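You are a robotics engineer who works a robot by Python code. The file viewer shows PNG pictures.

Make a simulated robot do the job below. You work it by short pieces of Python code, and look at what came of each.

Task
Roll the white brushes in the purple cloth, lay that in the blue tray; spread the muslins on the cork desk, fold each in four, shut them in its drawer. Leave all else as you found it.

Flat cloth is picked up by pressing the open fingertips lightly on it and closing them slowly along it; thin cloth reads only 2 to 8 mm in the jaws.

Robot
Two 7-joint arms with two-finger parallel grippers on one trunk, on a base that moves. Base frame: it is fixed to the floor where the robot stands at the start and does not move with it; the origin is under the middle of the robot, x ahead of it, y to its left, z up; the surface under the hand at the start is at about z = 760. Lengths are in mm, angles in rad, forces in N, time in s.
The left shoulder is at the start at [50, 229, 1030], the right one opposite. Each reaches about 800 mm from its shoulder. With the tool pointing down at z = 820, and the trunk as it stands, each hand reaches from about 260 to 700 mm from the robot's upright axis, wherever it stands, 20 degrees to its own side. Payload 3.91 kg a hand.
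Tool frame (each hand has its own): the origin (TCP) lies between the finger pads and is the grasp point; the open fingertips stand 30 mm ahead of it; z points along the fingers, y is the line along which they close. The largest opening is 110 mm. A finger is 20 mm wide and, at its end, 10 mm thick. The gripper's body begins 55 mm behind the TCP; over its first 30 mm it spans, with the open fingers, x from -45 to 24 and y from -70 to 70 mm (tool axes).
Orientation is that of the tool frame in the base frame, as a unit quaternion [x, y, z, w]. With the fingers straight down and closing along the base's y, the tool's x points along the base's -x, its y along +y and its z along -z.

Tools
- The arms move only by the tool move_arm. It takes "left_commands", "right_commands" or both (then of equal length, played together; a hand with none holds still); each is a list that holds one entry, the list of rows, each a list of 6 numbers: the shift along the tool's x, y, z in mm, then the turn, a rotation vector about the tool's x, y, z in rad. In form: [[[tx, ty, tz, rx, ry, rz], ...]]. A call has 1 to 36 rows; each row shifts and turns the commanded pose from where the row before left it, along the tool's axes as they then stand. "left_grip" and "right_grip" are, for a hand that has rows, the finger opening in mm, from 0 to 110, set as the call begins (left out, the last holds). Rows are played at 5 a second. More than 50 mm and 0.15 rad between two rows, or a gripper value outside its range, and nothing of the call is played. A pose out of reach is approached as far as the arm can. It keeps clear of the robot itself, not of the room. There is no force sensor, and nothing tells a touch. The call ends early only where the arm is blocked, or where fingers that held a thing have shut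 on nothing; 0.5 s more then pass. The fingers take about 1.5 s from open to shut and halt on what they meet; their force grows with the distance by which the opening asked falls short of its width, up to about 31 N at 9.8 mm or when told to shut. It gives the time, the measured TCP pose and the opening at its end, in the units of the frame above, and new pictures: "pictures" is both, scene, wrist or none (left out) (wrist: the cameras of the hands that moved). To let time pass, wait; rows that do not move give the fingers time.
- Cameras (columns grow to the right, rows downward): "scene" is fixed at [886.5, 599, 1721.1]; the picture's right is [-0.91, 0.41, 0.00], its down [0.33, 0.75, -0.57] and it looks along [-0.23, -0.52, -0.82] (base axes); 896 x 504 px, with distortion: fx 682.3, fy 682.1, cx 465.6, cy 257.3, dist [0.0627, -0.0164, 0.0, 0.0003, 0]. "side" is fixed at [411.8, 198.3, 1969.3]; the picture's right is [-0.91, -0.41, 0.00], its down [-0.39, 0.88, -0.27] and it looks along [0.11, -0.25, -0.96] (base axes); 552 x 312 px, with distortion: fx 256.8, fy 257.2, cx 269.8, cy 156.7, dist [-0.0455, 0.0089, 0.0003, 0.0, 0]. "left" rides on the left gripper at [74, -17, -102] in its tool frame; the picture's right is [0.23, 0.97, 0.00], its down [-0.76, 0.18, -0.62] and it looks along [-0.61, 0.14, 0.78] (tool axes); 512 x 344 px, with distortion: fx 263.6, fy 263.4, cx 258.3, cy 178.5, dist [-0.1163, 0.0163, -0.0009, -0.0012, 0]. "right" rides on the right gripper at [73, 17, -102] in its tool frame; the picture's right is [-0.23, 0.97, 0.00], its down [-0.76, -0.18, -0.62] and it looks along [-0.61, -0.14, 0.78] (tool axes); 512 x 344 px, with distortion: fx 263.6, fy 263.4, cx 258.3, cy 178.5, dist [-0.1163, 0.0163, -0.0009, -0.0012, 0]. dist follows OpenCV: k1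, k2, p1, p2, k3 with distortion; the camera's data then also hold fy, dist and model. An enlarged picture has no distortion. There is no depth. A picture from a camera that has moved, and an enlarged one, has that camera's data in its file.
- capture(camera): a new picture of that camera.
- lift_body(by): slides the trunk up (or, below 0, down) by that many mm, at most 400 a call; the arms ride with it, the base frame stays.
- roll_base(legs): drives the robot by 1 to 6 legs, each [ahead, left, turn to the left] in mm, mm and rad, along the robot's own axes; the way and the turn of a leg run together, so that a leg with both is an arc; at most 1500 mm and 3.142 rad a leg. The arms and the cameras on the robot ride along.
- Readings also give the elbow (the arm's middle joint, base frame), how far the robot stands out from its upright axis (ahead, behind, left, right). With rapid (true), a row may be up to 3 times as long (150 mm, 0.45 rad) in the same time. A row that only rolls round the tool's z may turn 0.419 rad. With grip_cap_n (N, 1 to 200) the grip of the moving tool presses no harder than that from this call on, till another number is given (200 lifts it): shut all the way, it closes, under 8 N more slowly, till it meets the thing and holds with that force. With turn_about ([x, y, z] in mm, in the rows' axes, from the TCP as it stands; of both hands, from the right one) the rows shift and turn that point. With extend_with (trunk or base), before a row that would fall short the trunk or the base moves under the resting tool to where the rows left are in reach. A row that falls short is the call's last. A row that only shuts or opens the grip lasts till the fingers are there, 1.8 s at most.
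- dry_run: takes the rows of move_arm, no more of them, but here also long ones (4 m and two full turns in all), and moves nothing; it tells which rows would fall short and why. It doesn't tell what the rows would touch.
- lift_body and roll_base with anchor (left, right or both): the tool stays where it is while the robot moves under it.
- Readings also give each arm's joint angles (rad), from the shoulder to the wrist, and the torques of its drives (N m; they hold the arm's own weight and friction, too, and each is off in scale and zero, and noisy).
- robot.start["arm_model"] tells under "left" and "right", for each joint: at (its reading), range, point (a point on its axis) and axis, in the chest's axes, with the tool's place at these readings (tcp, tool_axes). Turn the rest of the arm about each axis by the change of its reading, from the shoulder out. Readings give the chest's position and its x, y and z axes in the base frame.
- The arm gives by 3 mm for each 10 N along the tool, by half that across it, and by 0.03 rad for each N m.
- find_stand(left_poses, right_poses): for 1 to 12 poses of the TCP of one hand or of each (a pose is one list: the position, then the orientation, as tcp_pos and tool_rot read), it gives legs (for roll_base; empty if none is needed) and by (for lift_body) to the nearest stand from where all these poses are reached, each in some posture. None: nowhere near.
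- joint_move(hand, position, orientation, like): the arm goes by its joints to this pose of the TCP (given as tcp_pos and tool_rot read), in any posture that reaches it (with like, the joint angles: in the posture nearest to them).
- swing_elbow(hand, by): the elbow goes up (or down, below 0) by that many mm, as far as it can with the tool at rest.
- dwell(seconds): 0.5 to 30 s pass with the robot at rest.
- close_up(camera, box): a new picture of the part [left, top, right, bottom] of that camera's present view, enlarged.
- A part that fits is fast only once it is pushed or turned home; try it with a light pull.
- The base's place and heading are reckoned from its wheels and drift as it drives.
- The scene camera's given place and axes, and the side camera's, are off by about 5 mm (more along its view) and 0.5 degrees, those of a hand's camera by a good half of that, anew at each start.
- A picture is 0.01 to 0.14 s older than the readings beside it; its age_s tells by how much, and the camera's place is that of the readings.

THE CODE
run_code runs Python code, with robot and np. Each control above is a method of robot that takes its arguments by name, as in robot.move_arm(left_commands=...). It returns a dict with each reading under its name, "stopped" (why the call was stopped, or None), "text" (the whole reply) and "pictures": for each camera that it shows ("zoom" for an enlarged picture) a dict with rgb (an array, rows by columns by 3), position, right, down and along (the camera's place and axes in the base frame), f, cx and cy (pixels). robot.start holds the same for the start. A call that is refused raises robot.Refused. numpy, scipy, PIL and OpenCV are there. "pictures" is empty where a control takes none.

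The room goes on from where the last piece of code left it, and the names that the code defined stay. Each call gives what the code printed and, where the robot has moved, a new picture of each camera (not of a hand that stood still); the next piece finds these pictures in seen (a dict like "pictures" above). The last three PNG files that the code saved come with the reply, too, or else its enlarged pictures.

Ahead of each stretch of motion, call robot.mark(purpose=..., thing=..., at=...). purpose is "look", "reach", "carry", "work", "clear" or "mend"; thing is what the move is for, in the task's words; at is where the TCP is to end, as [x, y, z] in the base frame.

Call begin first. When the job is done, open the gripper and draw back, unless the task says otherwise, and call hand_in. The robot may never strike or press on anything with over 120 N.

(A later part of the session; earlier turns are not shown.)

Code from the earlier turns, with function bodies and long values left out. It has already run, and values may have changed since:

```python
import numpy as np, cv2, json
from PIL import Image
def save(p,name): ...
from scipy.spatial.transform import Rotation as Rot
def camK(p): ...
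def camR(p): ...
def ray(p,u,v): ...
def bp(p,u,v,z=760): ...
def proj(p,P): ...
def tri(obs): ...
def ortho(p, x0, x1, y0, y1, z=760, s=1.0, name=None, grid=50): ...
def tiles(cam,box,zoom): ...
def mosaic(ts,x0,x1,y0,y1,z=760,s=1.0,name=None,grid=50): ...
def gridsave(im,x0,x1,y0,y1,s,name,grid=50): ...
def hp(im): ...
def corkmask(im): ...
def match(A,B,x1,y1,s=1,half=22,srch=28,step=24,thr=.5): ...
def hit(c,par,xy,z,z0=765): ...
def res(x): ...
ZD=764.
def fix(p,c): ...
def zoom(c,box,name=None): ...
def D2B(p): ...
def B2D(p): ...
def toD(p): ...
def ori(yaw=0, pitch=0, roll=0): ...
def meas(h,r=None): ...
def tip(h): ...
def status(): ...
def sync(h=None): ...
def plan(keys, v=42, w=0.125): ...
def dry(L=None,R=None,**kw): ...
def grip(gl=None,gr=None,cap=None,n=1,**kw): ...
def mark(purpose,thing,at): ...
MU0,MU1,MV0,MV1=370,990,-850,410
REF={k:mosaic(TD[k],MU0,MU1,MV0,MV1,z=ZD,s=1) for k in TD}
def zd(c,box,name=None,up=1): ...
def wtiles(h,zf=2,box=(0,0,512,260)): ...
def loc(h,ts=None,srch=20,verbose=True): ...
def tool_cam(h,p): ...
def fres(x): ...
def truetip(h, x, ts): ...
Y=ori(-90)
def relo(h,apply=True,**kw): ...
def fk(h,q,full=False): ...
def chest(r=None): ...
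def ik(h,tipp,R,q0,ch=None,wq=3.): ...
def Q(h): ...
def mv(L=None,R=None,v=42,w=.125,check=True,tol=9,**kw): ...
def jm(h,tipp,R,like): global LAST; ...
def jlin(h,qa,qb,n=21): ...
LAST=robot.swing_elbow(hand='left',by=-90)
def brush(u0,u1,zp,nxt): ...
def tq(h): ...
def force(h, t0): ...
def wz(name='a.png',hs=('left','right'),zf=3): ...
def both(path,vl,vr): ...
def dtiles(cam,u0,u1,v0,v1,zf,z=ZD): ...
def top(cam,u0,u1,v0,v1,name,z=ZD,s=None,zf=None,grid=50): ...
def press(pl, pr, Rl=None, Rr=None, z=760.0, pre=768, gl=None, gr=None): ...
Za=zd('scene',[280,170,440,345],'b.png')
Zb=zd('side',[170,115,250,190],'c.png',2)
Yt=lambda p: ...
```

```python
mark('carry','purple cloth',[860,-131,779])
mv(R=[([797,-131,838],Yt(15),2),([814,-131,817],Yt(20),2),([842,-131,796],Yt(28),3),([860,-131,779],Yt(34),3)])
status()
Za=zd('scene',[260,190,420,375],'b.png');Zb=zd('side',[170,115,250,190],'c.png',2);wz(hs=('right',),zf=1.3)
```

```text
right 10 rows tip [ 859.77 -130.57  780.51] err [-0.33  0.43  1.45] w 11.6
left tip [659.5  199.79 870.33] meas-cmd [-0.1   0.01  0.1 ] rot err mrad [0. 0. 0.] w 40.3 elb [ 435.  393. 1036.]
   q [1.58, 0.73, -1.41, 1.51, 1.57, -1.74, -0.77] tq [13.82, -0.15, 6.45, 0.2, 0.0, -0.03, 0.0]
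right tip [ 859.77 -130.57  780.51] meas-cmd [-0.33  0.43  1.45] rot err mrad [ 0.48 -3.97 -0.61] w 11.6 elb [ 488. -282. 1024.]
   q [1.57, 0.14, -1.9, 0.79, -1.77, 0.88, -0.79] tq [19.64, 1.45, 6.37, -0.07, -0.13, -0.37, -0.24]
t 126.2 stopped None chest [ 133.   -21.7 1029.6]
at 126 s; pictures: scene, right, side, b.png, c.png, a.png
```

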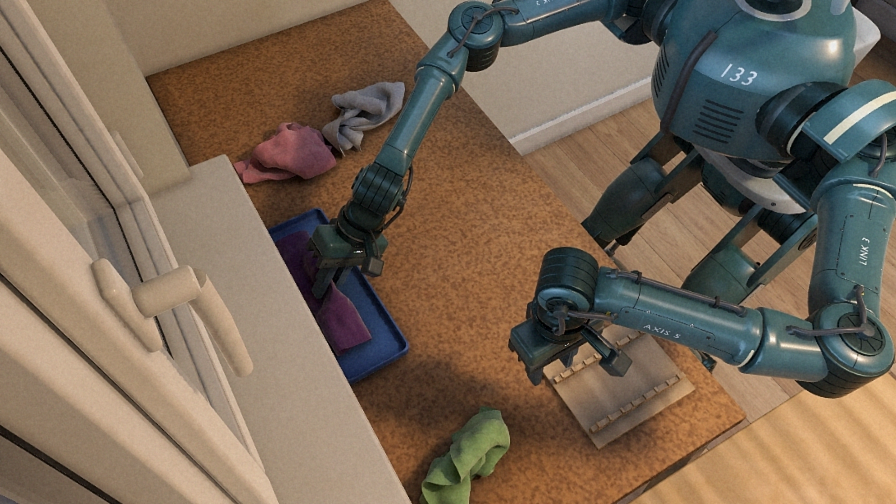

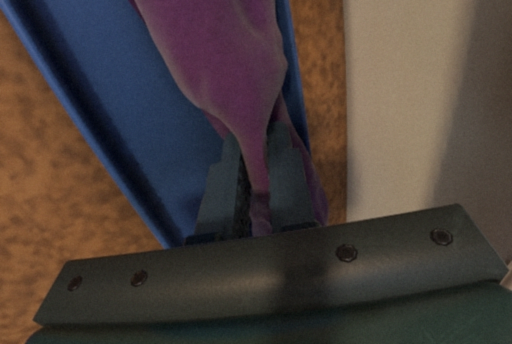

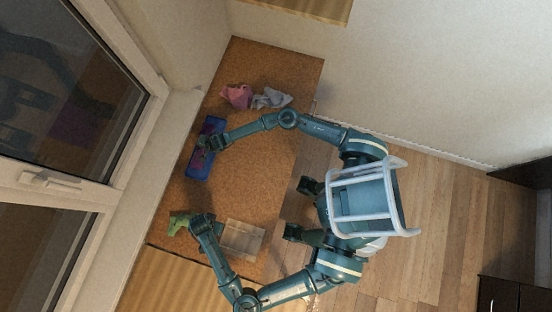

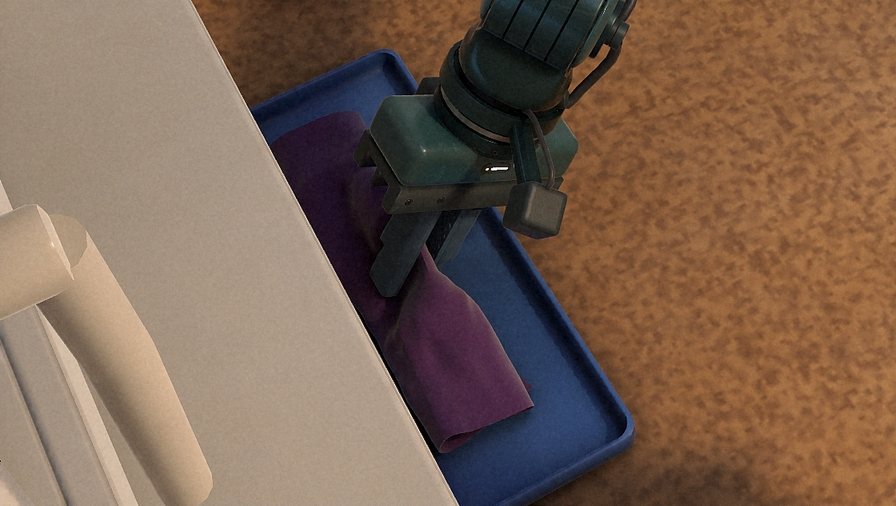

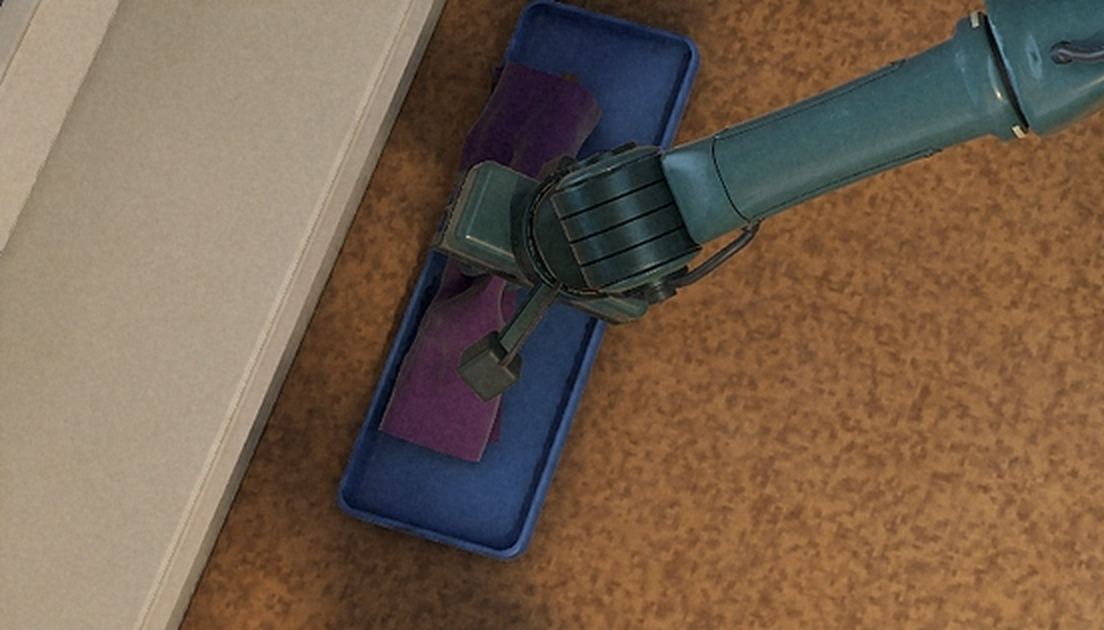

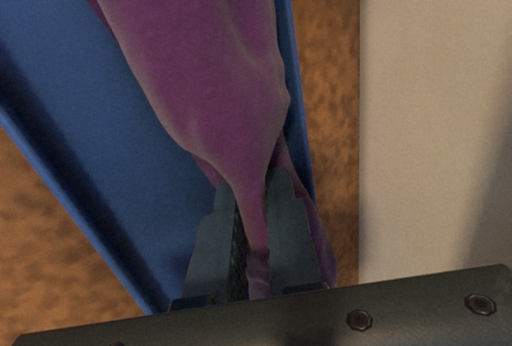

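```python
top('side',780,930,-300,30,'a.png',z=780,grid=20,s=3.2);
Zc=zd('side',[192,112,238,150],'b.png',2)
Image.fromarray(np.hstack([robot.close_up(camera='right',box=b)['pictures']['zoom']['rgb'] for b in([230,110,400,240],[130,0,330,135])])).save('c.png')
```

```text
at 126 s; pictures: a.png, b.png, c.png
```

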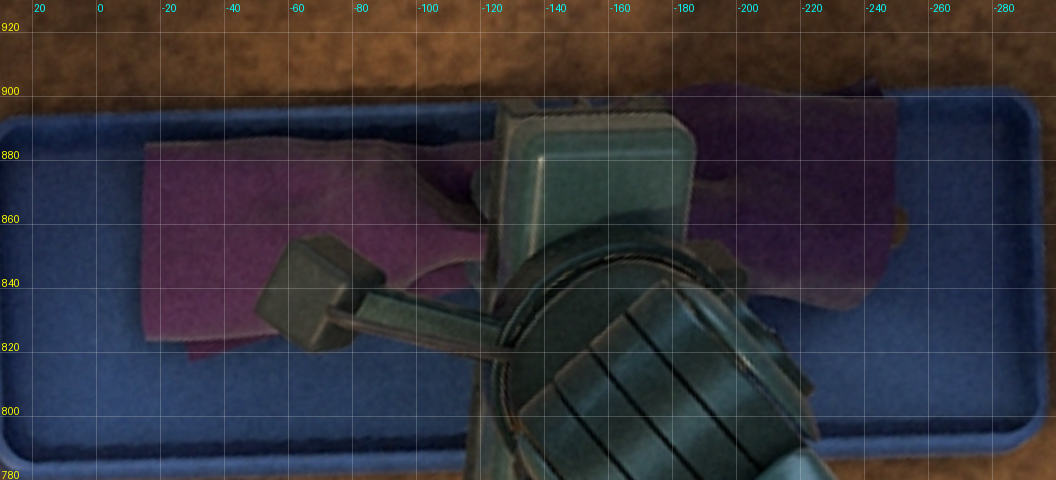

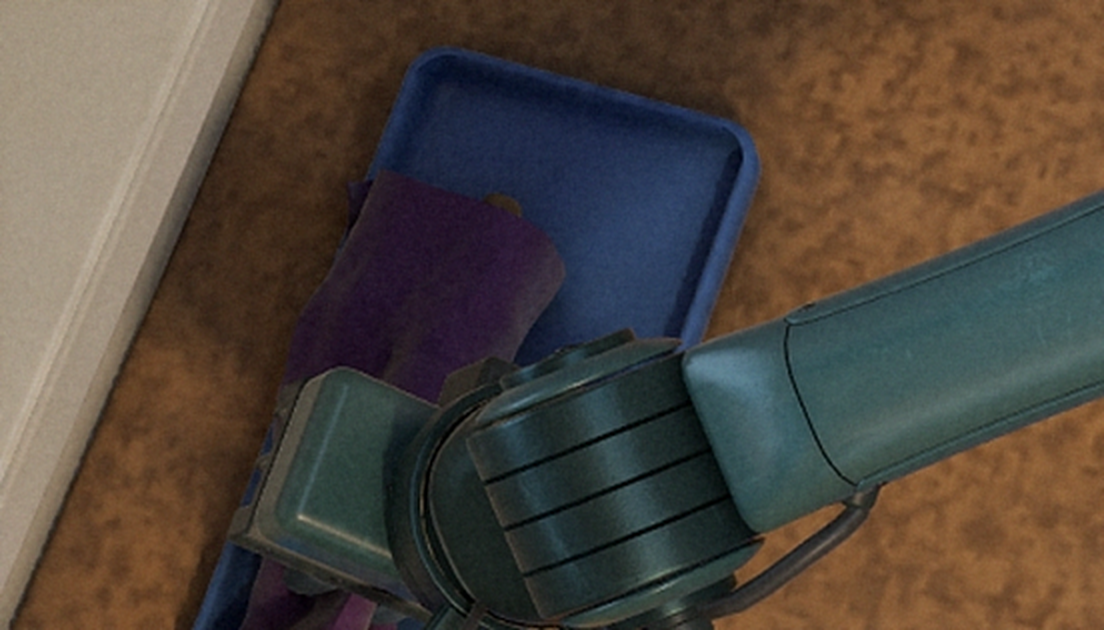

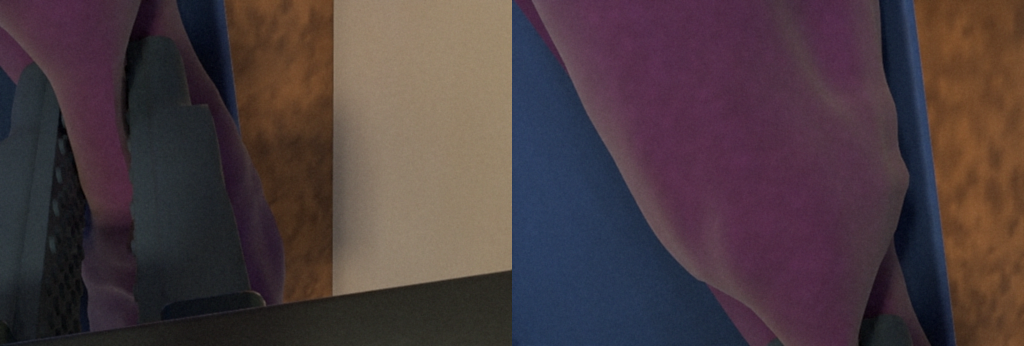

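```python
mark('clear','purple cloth',[790,-200,860])
mv(R=[([858,-131,786],Yt(32),3),([835,-131,822],Yt(30),2),([790,-200,865],Yt(25),3)],gr=34)
top('side',760,930,-320,50,'a.png',z=778,grid=20,s=3);top('scene',760,930,-320,50,'b.png',z=778,grid=20,s=3);
wz('c.png',hs=('right',),zf=1.3)
```

```text
right 8 rows tip [ 789.91 -199.94  865.43] err [-0.1   0.11  0.43] w 33.7
at 128 s; pictures: scene, right, side, a.png, b.png, c.png
```

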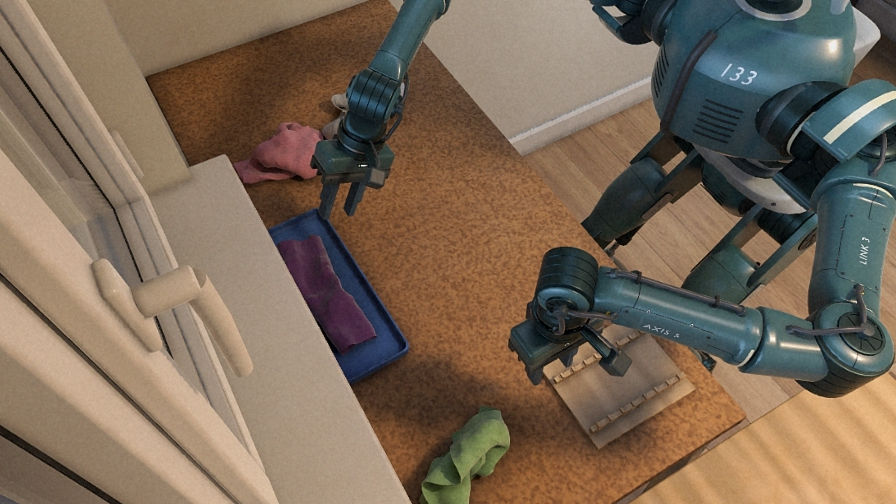

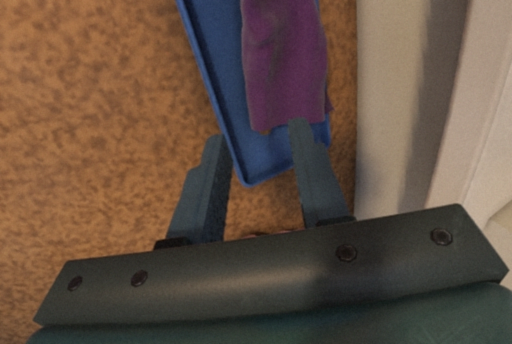

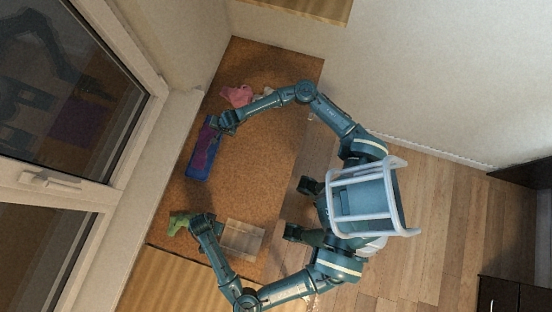

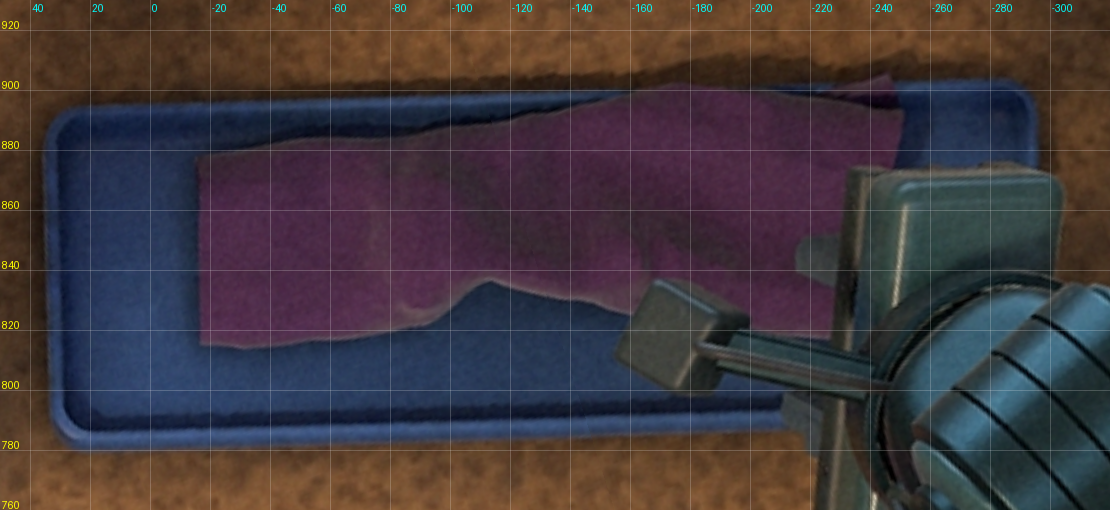

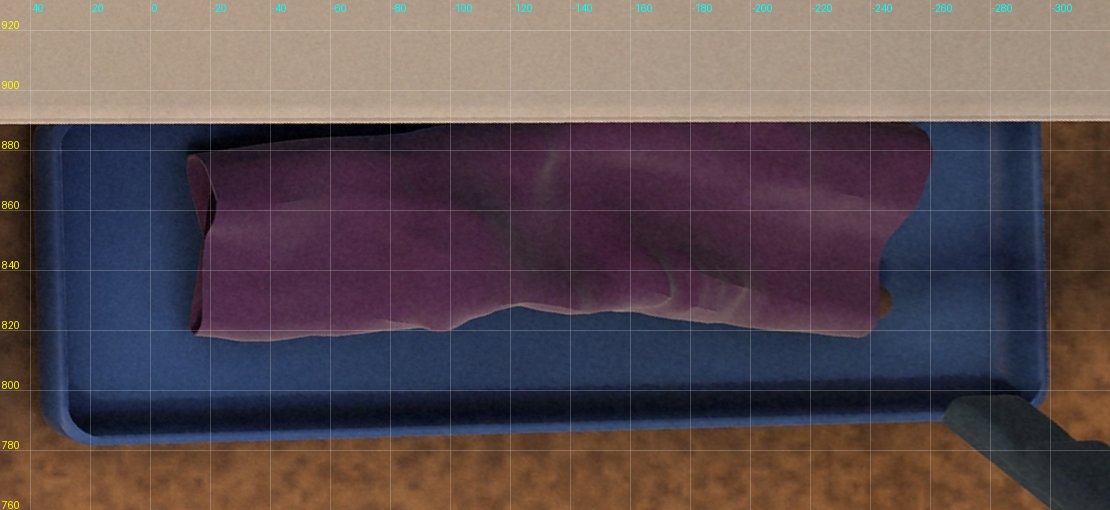

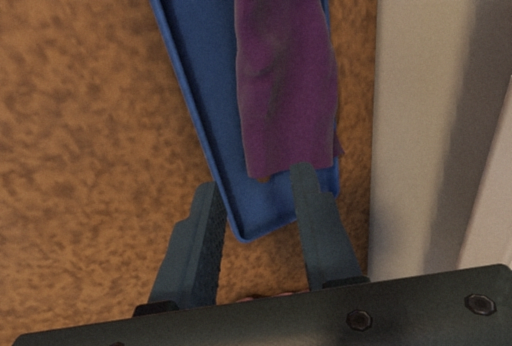

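```python
def base_to(du,dv,dth=0.,**kw):
    global LAST
    th=LAST['robot x, y, heading'][2];d=Rot.from_euler('z',-th).apply(D2B([du,dv,0]))
    LAST=robot.roll_base(legs=[[float(d[0]),float(d[1]),float(dth)]],**kw);sync()
    print('base',B2D([*LAST['robot x, y, heading'][:2],0]),LAST['robot x, y, heading'][2],LAST['stopped'])
mark('mend','purple cloth',[832,-270,800])
base_to(-3,-108)
status()
PL_=lambda p,r=0:ori(1.6,p,r)
Lk=[([760,40,850],ori(-40,20)),([835,-15,815],PL_(34,-8))];Rk=[([800,-285,840],ori(-40,28)),([828,-272,805],PL_(30,0))]
dry(Lk,Rk)
```

```text
base [ 131.85 -129.86    0.  ] 0.094 None
left tip [656.49  92.04 870.63] meas-cmd [0. 0. 0.] rot err mrad [0. 0. 0.] w 40.3 elb [ 432.  286. 1037.]
   q [1.58, 0.73, -1.41, 1.51, 1.57, -1.74, -0.77] tq [13.77, 0.2, 6.6, 0.34, 0.05, 0.01, 0.0]
right tip [ 787.04 -307.3   865.13] meas-cmd [0. 0. 0.] rot err mrad [0. 0. 0.] w 33.7 elb [ 455. -482. 1089.]
   q [1.8, 0.45, -1.87, 1.2, -1.61, 1.14, -0.83] tq [19.56, 0.73, 8.59, -1.08, -0.25, -0.26, -0.21]
t 130.0 stopped None chest [ 130.34 -128.98 1030.1 ]
15 rows: every row is in reach
at 130 s; pictures: scene, right, left, side
```

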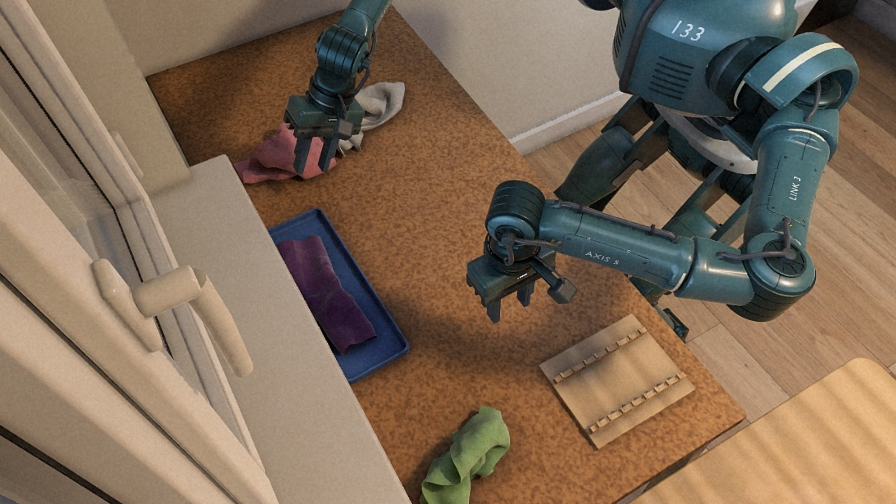

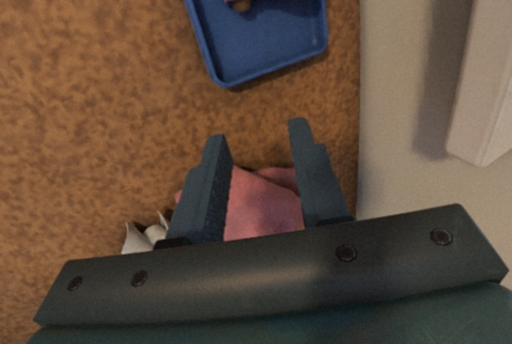

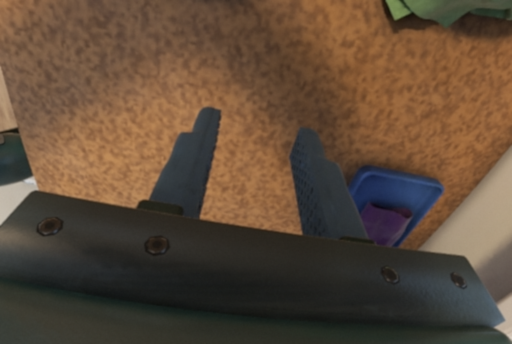

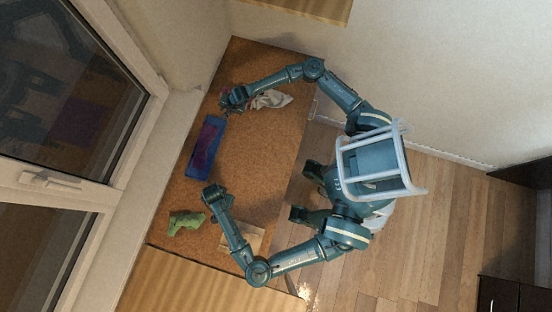

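```python
REF['scene2']=mosaic(dtiles('scene',400,790,-330,120,2.5),MU0,MU1,MV0,MV1,z=ZD,s=1)
xl,tl=relo('left');xr,tr=relo('right')
Image.fromarray(np.hstack([robot.close_up(camera='right',box=[190,0,320,87])['pictures']['zoom']['rgb'],robot.close_up(camera='left',box=[345,185,435,245])['pictures']['zoom']['rgb']])).save('a.png')
Za=zd('scene',[265,215,405,365],'b.png');top('side',760,930,-320,50,'c.png',z=778,grid=20,s=3);
```

```text
left n 465 cam shift [ 0.66 -0.58 -1.43] rot mrad [ 6.7   3.72 14.52] med 0.07 tip shift [ 1.21  0.58 -1.98]
left true tip [651.09  93.38 871.51] off [-1.2   5.66  2.3 ] was [4.2  4.32 1.43] rot [ 7.01  2.32 12.21]
right n 424 cam shift [-1.58  4.06  0.72] rot mrad [0.24 3.17 2.82] med 0.08 tip shift [-1.77  4.21  0.57]
right true tip [ 789.1  -305.35  865.31] off [-2.18  2.21  1.9 ] was [-4.24  0.26  1.72] rot [-0.28  3.3   2.74]
at 130 s; pictures: a.png, b.png, c.png
```

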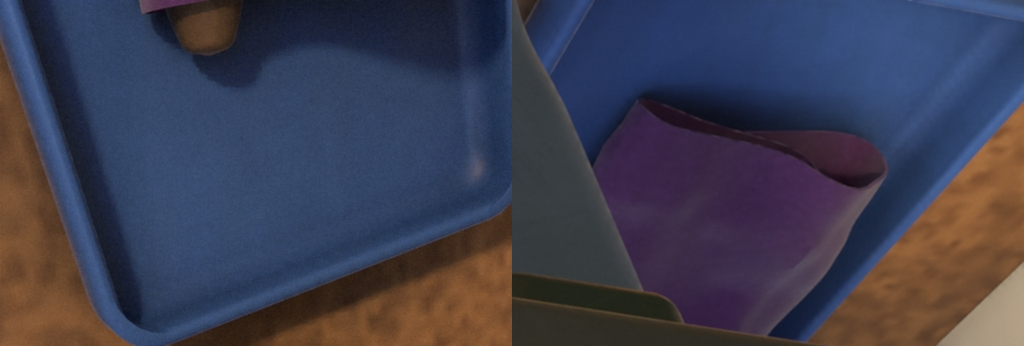

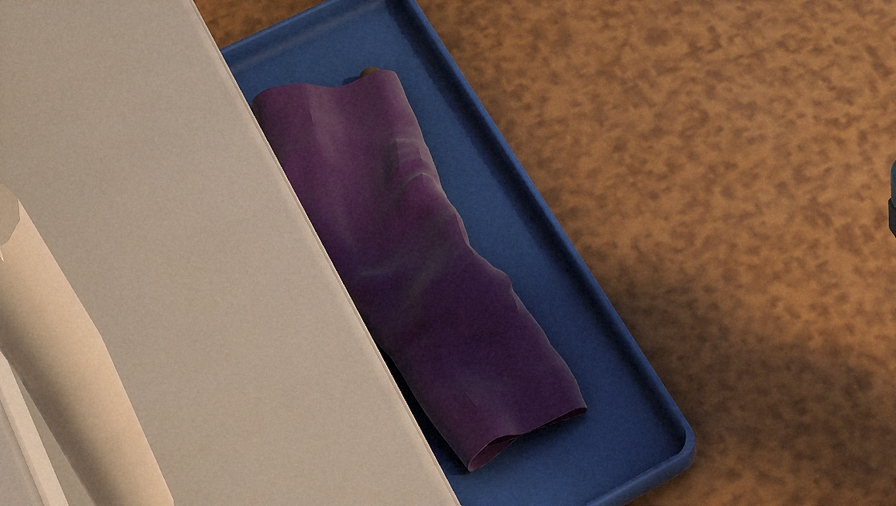

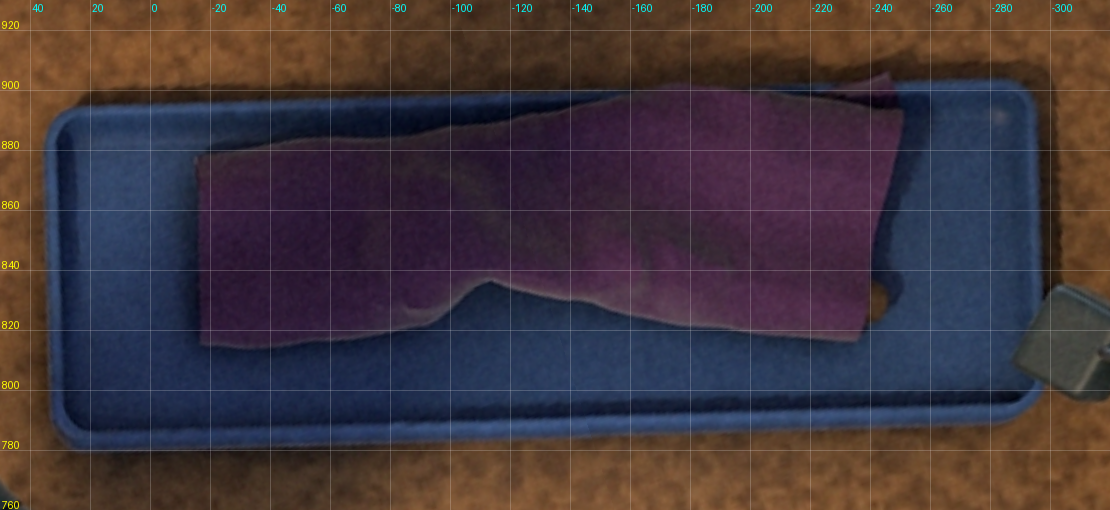

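```python
mark('mend','white brushes',[830,-270,800])
mv(L=[([760,40,850],ori(-40,20)),([845,-15,805],PL_(34,-8))],R=[([800,-290,845],ori(-40,28)),([828,-272,803],PL_(28,0))],gl=46,gr=0)
xl,tl=relo('left');xr,tr=relo('right');status()
Image.fromarray(np.hstack([robot.close_up(camera='left',box=[130,60,390,235])['pictures']['zoom']['rgb'],robot.close_up(camera='right',box=[200,40,460,215])['pictures']['zoom']['rgb']])).save('a.png')
```

```text
left 15 rows tip [845.51 -15.46 804.98] err [ 0.53 -0.37 -0.02] w 46.2
right 15 rows tip [ 827.89 -272.22  802.62] err [-0.12 -0.32 -0.39] w 0.0
left n 125 cam shift [9.95 8.89 1.14] rot mrad [13.1  11.81 21.14] med 0.08 tip shift [ 8.85 12.69 -0.3 ]
left true tip [849.03 -10.93 803.44] off [ 2.32 10.19  0.77] was [-1.2   5.66  2.3 ] rot [15.55 12.01 19.96]
right n 130 cam shift [-1.78  3.89 -0.21] rot mrad [ 0.77 -5.67  1.3 ] med 0.11 tip shift [-1.29  4.12  0.51]
right true tip [ 829.89 -270.13  803.39] off [-0.18  4.3   2.67] was [-2.18  2.21  1.9 ] rot [ 0.58 -6.18  1.37]
left tip [849.03 -10.93 803.44] meas-cmd [ 0.53 -0.37 -0.02] rot err mrad [-3.65  0.5  -0.54] w 46.2 elb [479. 179. 974.]
   q [1.36, 0.34, -1.33, 1.04, 1.02, -1.08, 0.82] tq [16.68, 0.56, 5.42, 1.81, -0.21, 0.52, -0.02]
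right tip [ 829.89 -270.13  803.39] meas-cmd [-0.12 -0.32 -0.39] rot err mrad [ 2.97 -0.64  1.69] w 0.0 elb [ 477. -433. 1050.]
   q [1.66, 0.28, -1.9, 0.97, -1.66, 0.99, -2.41] tq [20.24, 1.21, 7.94, -1.2, -0.24, -0.26, -0.19]
t 133.4 stopped None chest [ 130.39 -129.39 1030.3 ]
at 133 s; pictures: scene, right, left, side, a.png
```

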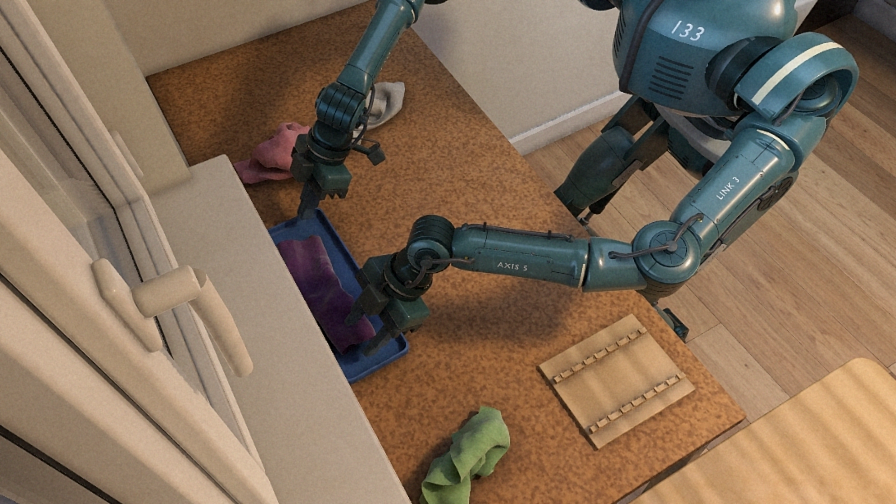

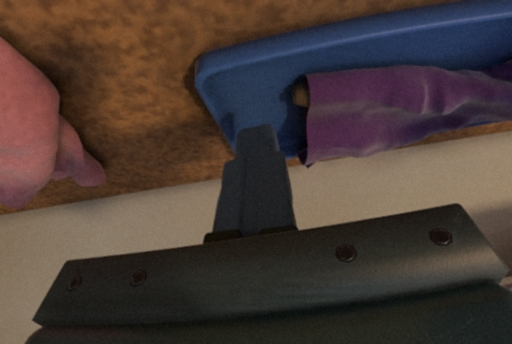

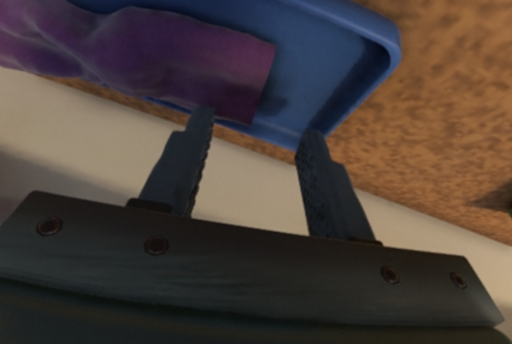

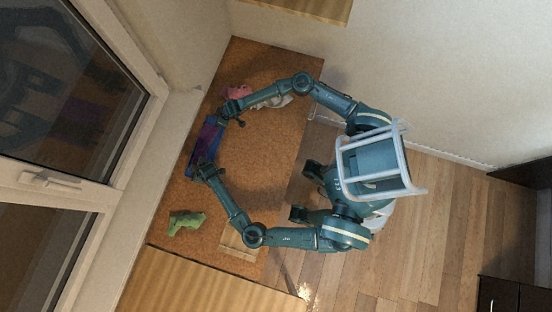

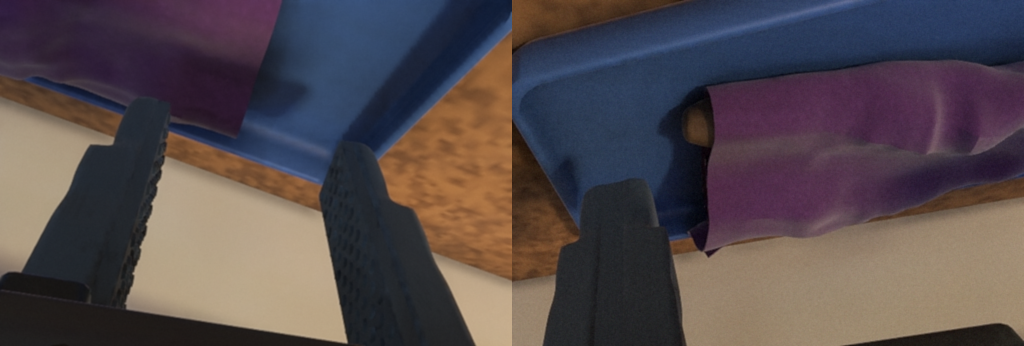

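```python
mark('mend','white brushes',[831,-238,773])
mv(R=[([831,-268,773],PL_(28),2),([831,-238,773],None,5),([833,-256,776],None,2),([850,-252,812],PL_(32,8),2)])
Image.fromarray(robot.close_up(camera='right',box=[200,20,460,195])['pictures']['zoom']['rgb']).save('a.png')
Za=zd('scene',[265,215,405,365],'b.png');top('side',760,930,-320,50,'c.png',z=778,grid=20,s=3);
```

```text
right 11 rows tip [ 849.83 -252.33  811.96] err [-0.17 -0.26 -0.03] w 0.0
at 136 s; pictures: scene, right, side, a.png, b.png, c.png
```

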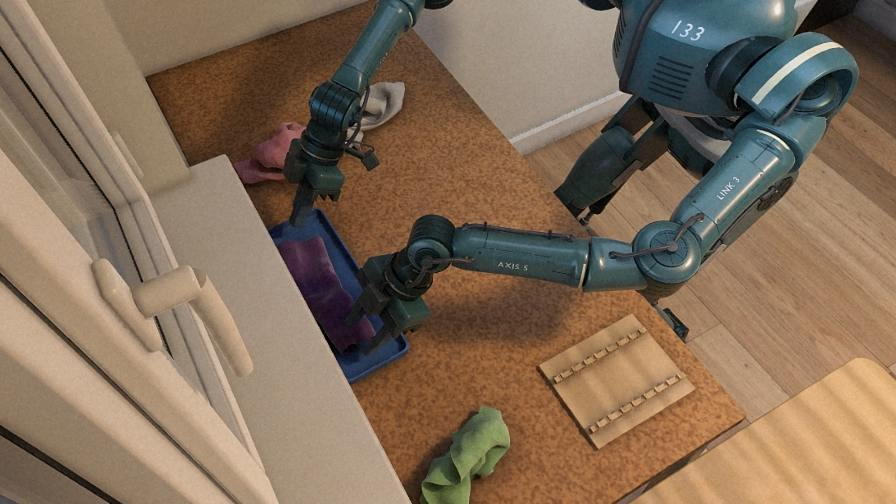

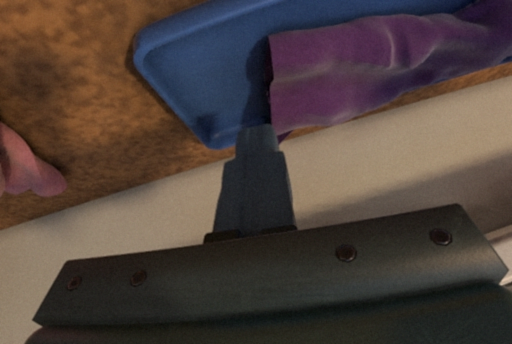

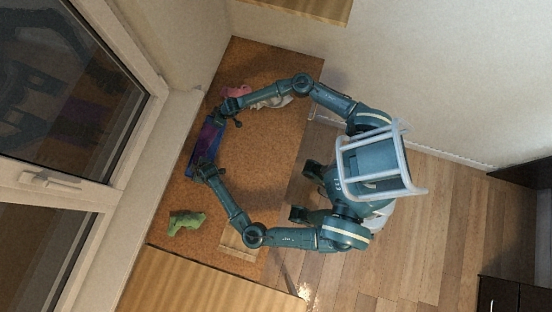

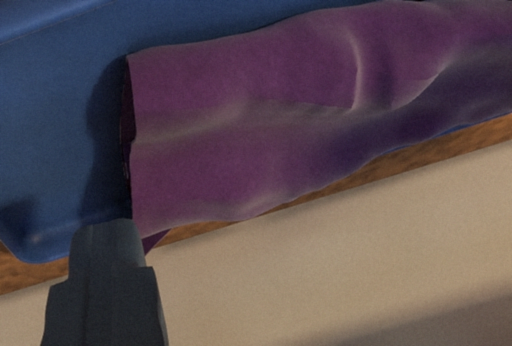

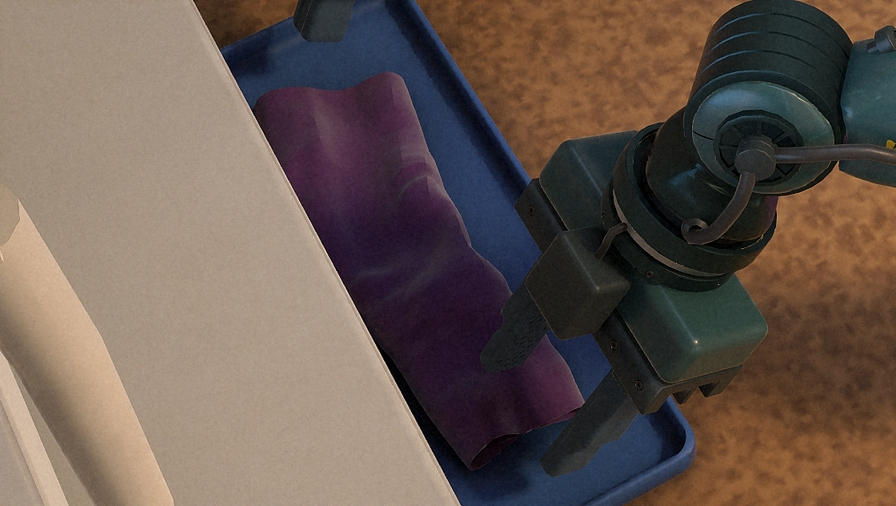

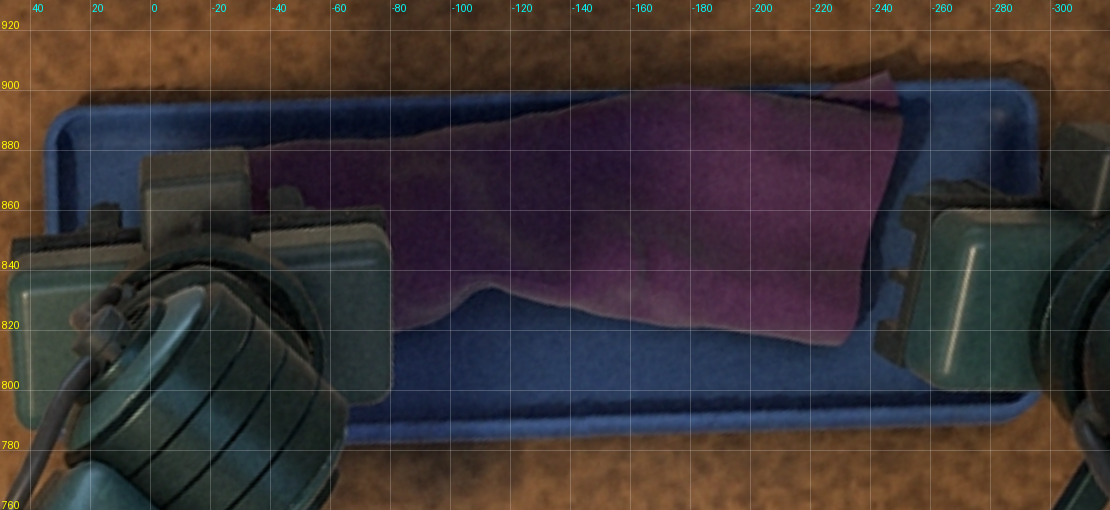

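```python
RL_=PL_(34,-7);RR_=PL_(32,7)
mark('mend','purple cloth',[862,-236,772])
mv(L=[([860,-21,805],RL_,3)],R=[([862,-237,812],RR_)],gl=42,gr=42)
press([860,-21],[862,-237],RL_,RR_,z=772,pre=782)
status();wz(zf=2)
```

```text
left 3 rows tip [859.66 -21.52 804.99] err [-0.33 -0.38 -0.02] w 42.2
right 3 rows tip [ 861.81 -237.31  812.46] err [-0.06 -0.47  0.52] w 41.9
{'left': (772, np.float64(2.8)), 'right': (772, np.float64(3.5))}
left tip [859.48 -21.29 774.85] meas-cmd [-0.62 -0.24  2.78] rot err mrad [ 0.77 -4.56 -3.98] w 41.9 elb [483. 154. 962.]
   q [1.33, 0.26, -1.33, 0.91, 0.98, -1.02, 0.79] tq [14.66, -0.74, 3.85, 1.34, 0.05, 0.11, 0.07]
right tip [ 862.58 -236.89  775.59] meas-cmd [ 0.49 -0.03  3.52] rot err mrad [ 4.82 -3.58  1.26] w 41.9 elb [ 484. -401. 1015.]
   q [1.54, 0.18, -1.83, 0.75, -1.64, 0.83, -2.47] tq [16.35, 0.83, 5.61, 0.41, 0.1, 0.3, -0.4]
t 138.7 stopped None chest [ 129.26 -129.57 1030.2 ]
at 139 s; pictures: scene, right, left, side, a.png
```

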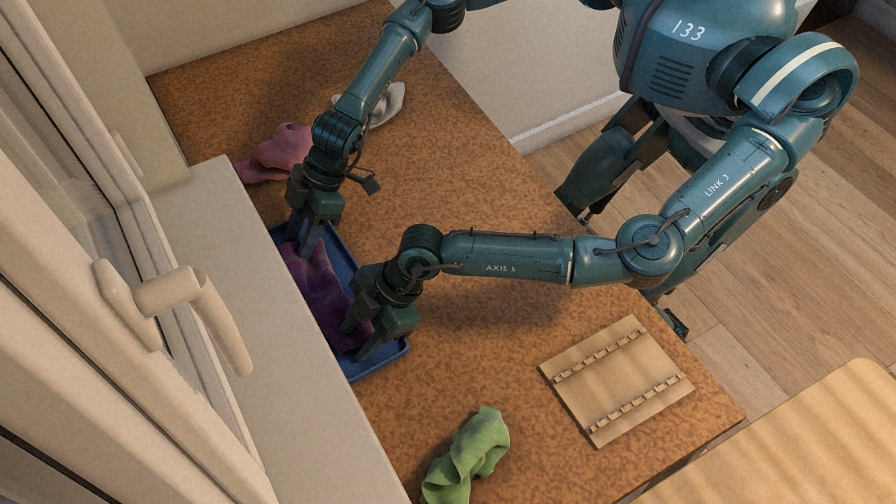

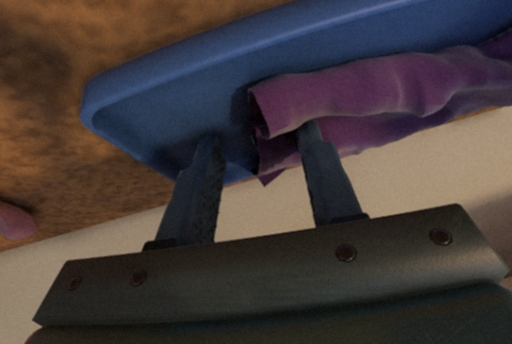

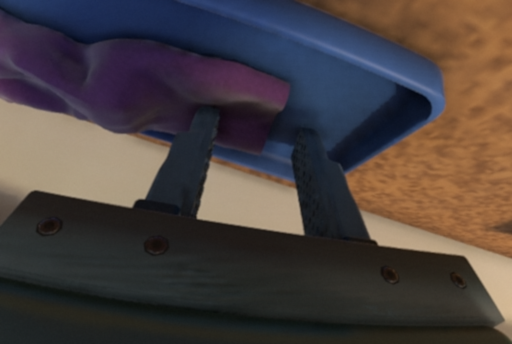

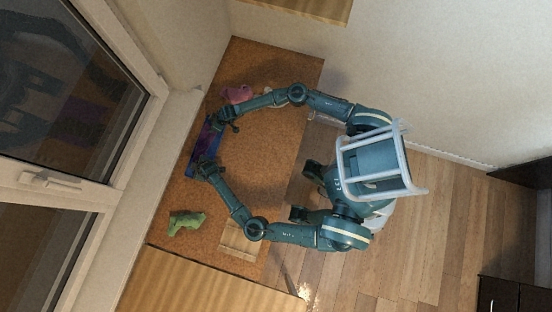

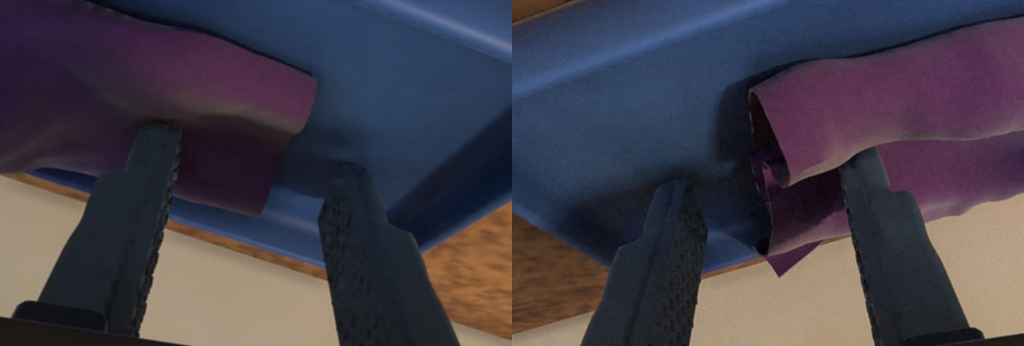

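```python
mark('mend','purple cloth',[862,-222,772])
mv(L=[([860,-27,772.5],None,2)],R=[([862,-231,773],)],gl=28,gr=28,cap=14)
mv(L=[([860,-32,772],None,2)],R=[([862,-226,772.5],)],gl=15,gr=15)
mv(L=[([860,-36,772],None,3)],R=[([862,-222,772],)],gl=0,gr=0)
wz(zf=2)
```

```text
left 2 rows tip [859.97 -26.1  773.69] err [-0.09  0.66  1.18] w 28.1
right 2 rows tip [ 861.77 -231.43  775.7 ] err [-0.38 -0.39  2.62] w 29.7
left 2 rows tip [859.29 -32.08 772.79] err [-0.77 -0.3   0.78] w 14.5
right 2 rows tip [ 862.47 -226.19  776.02] err [ 0.31 -0.24  3.42] w 14.5
left 3 rows tip [859.41 -36.98 774.62] err [-0.79 -0.92  2.48] w 2.0
right 3 rows tip [ 862.74 -222.97  776.27] err [ 0.49 -0.94  4.12] w 2.6
at 142 s; pictures: scene, right, left, side, a.png
```

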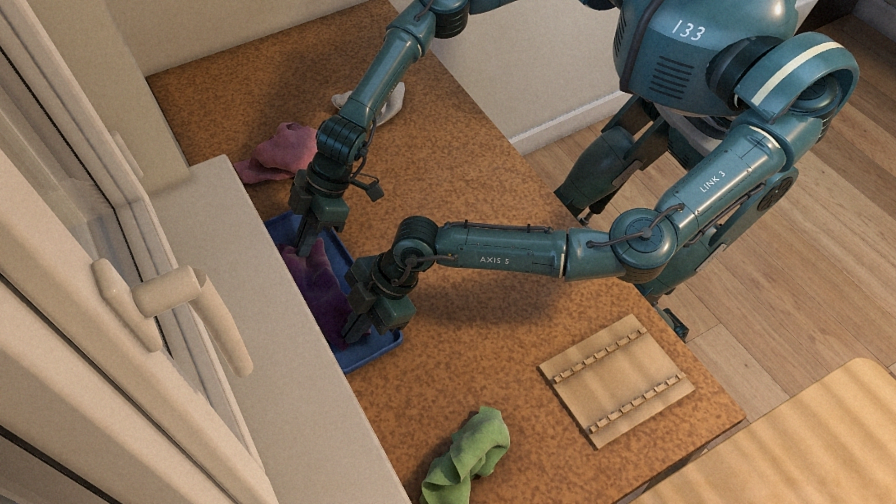

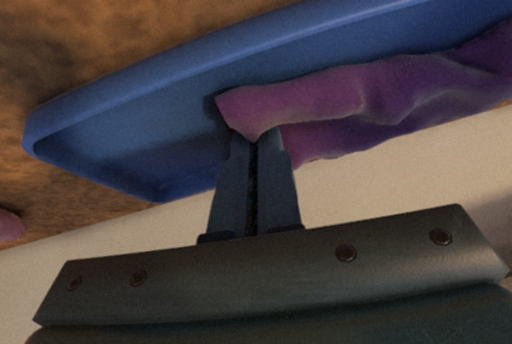

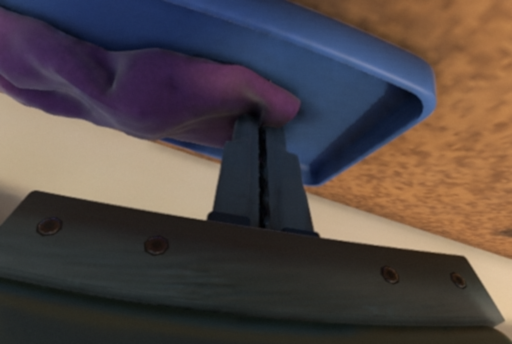

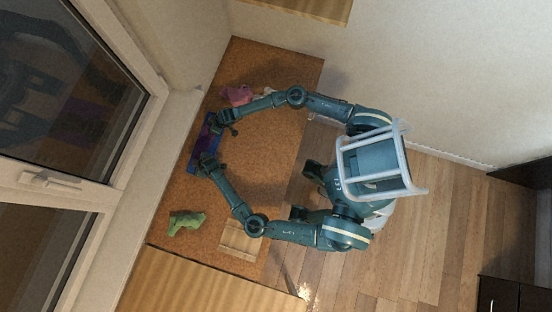

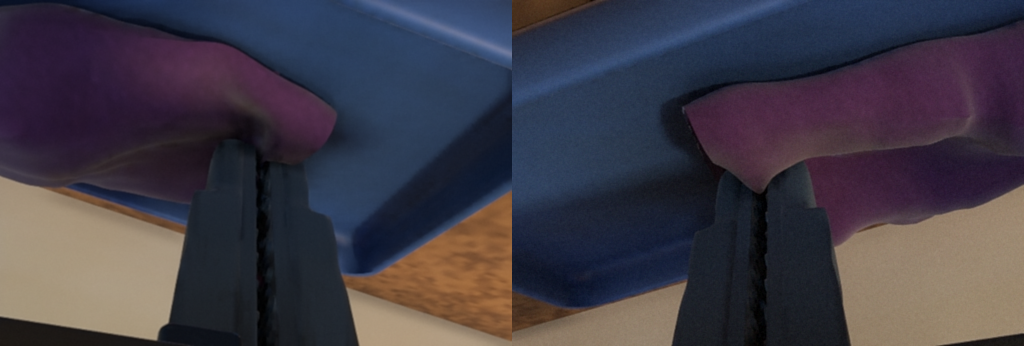

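```python
status()
top('side',760,930,-340,60,'a.png',z=782,grid=20,s=2.7);top('scene',760,930,-340,60,'b.png',z=782,grid=20,s=2.7);
Za=zd('scene',[250,195,420,380],'c.png')
```

```text
left tip [859.41 -36.98 774.62] meas-cmd [-0.79 -0.92  2.48] rot err mrad [-2.96 -7.85  1.32] w 2.0 elb [485. 144. 964.]
   q [1.34, 0.23, -1.36, 0.89, 0.98, -1.02, 0.82] tq [14.11, -0.35, 4.1, 1.26, 0.12, 0.29, -0.02]
right tip [ 862.74 -222.97  776.27] meas-cmd [ 0.49 -0.94  4.12] rot err mrad [ 2.39 -9.42 -5.9 ] w 2.6 elb [ 485. -389. 1014.]
   q [1.54, 0.14, -1.84, 0.73, -1.66, 0.84, -2.44] tq [16.57, 0.83, 5.56, 1.23, 0.23, 0.2, -0.26]
t 142.1 stopped None chest [ 129.16 -129.55 1030.1 ]
at 142 s; pictures: a.png, b.png, c.png
```

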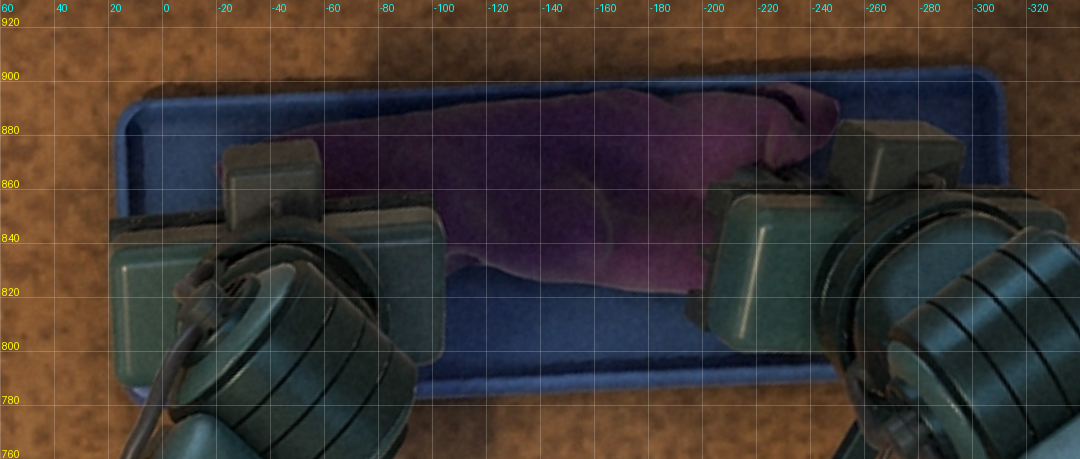

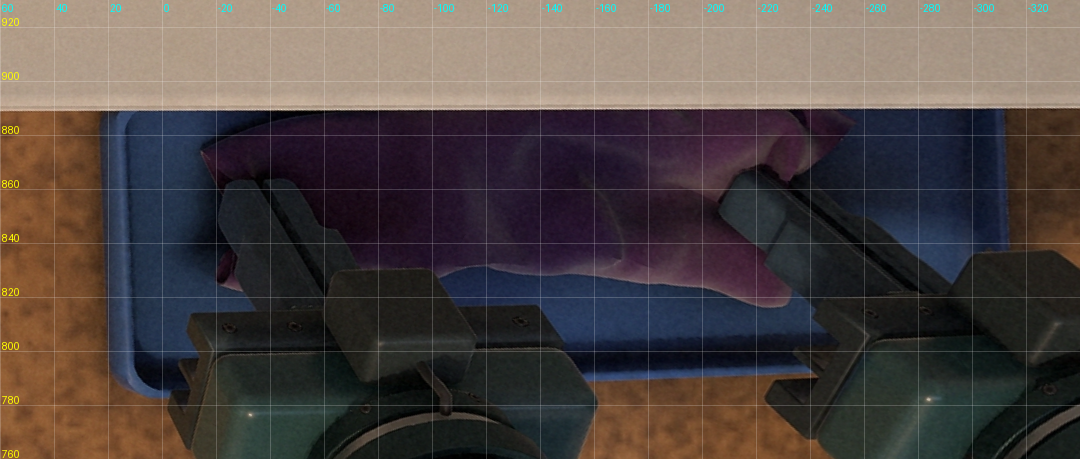

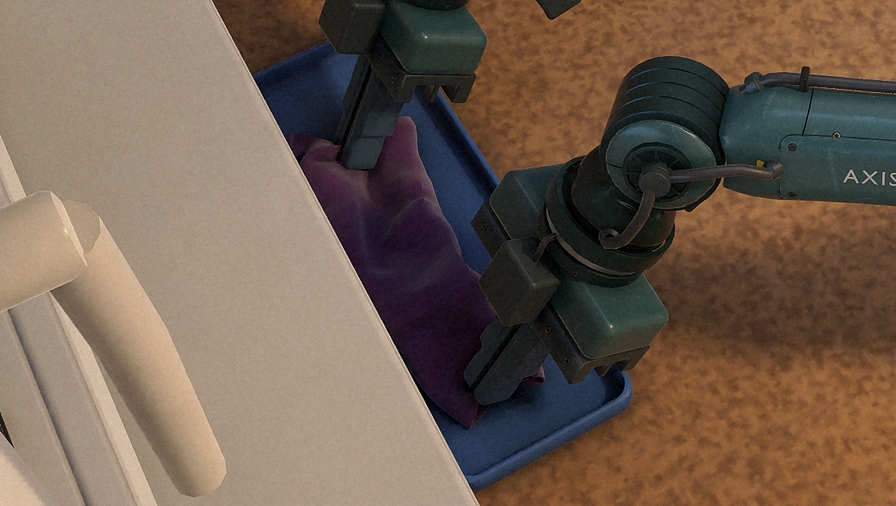

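```python
mark('mend','purple cloth',[850,-225,800])
mv(L=[([860,-36,776],None,2),([850,-34,800],None,4)],R=[([862,-222,777],),([852,-224,801],)],gl=0,gr=0,cap=25)
wz(zf=1.5);Za=zd('scene',[250,195,420,380],'c.png');top('side',760,930,-340,60,'b.png',z=790,grid=20,s=2.7);
```

```text
left 6 rows tip [849.62 -34.02 799.04] err [-0.34 -0.13 -0.92] w 1.7
right 6 rows tip [ 852.26 -224.5   800.97] err [ 0.34 -0.5   0.02] w 2.3
at 144 s; pictures: scene, right, left, side, a.png, c.png, b.png
```

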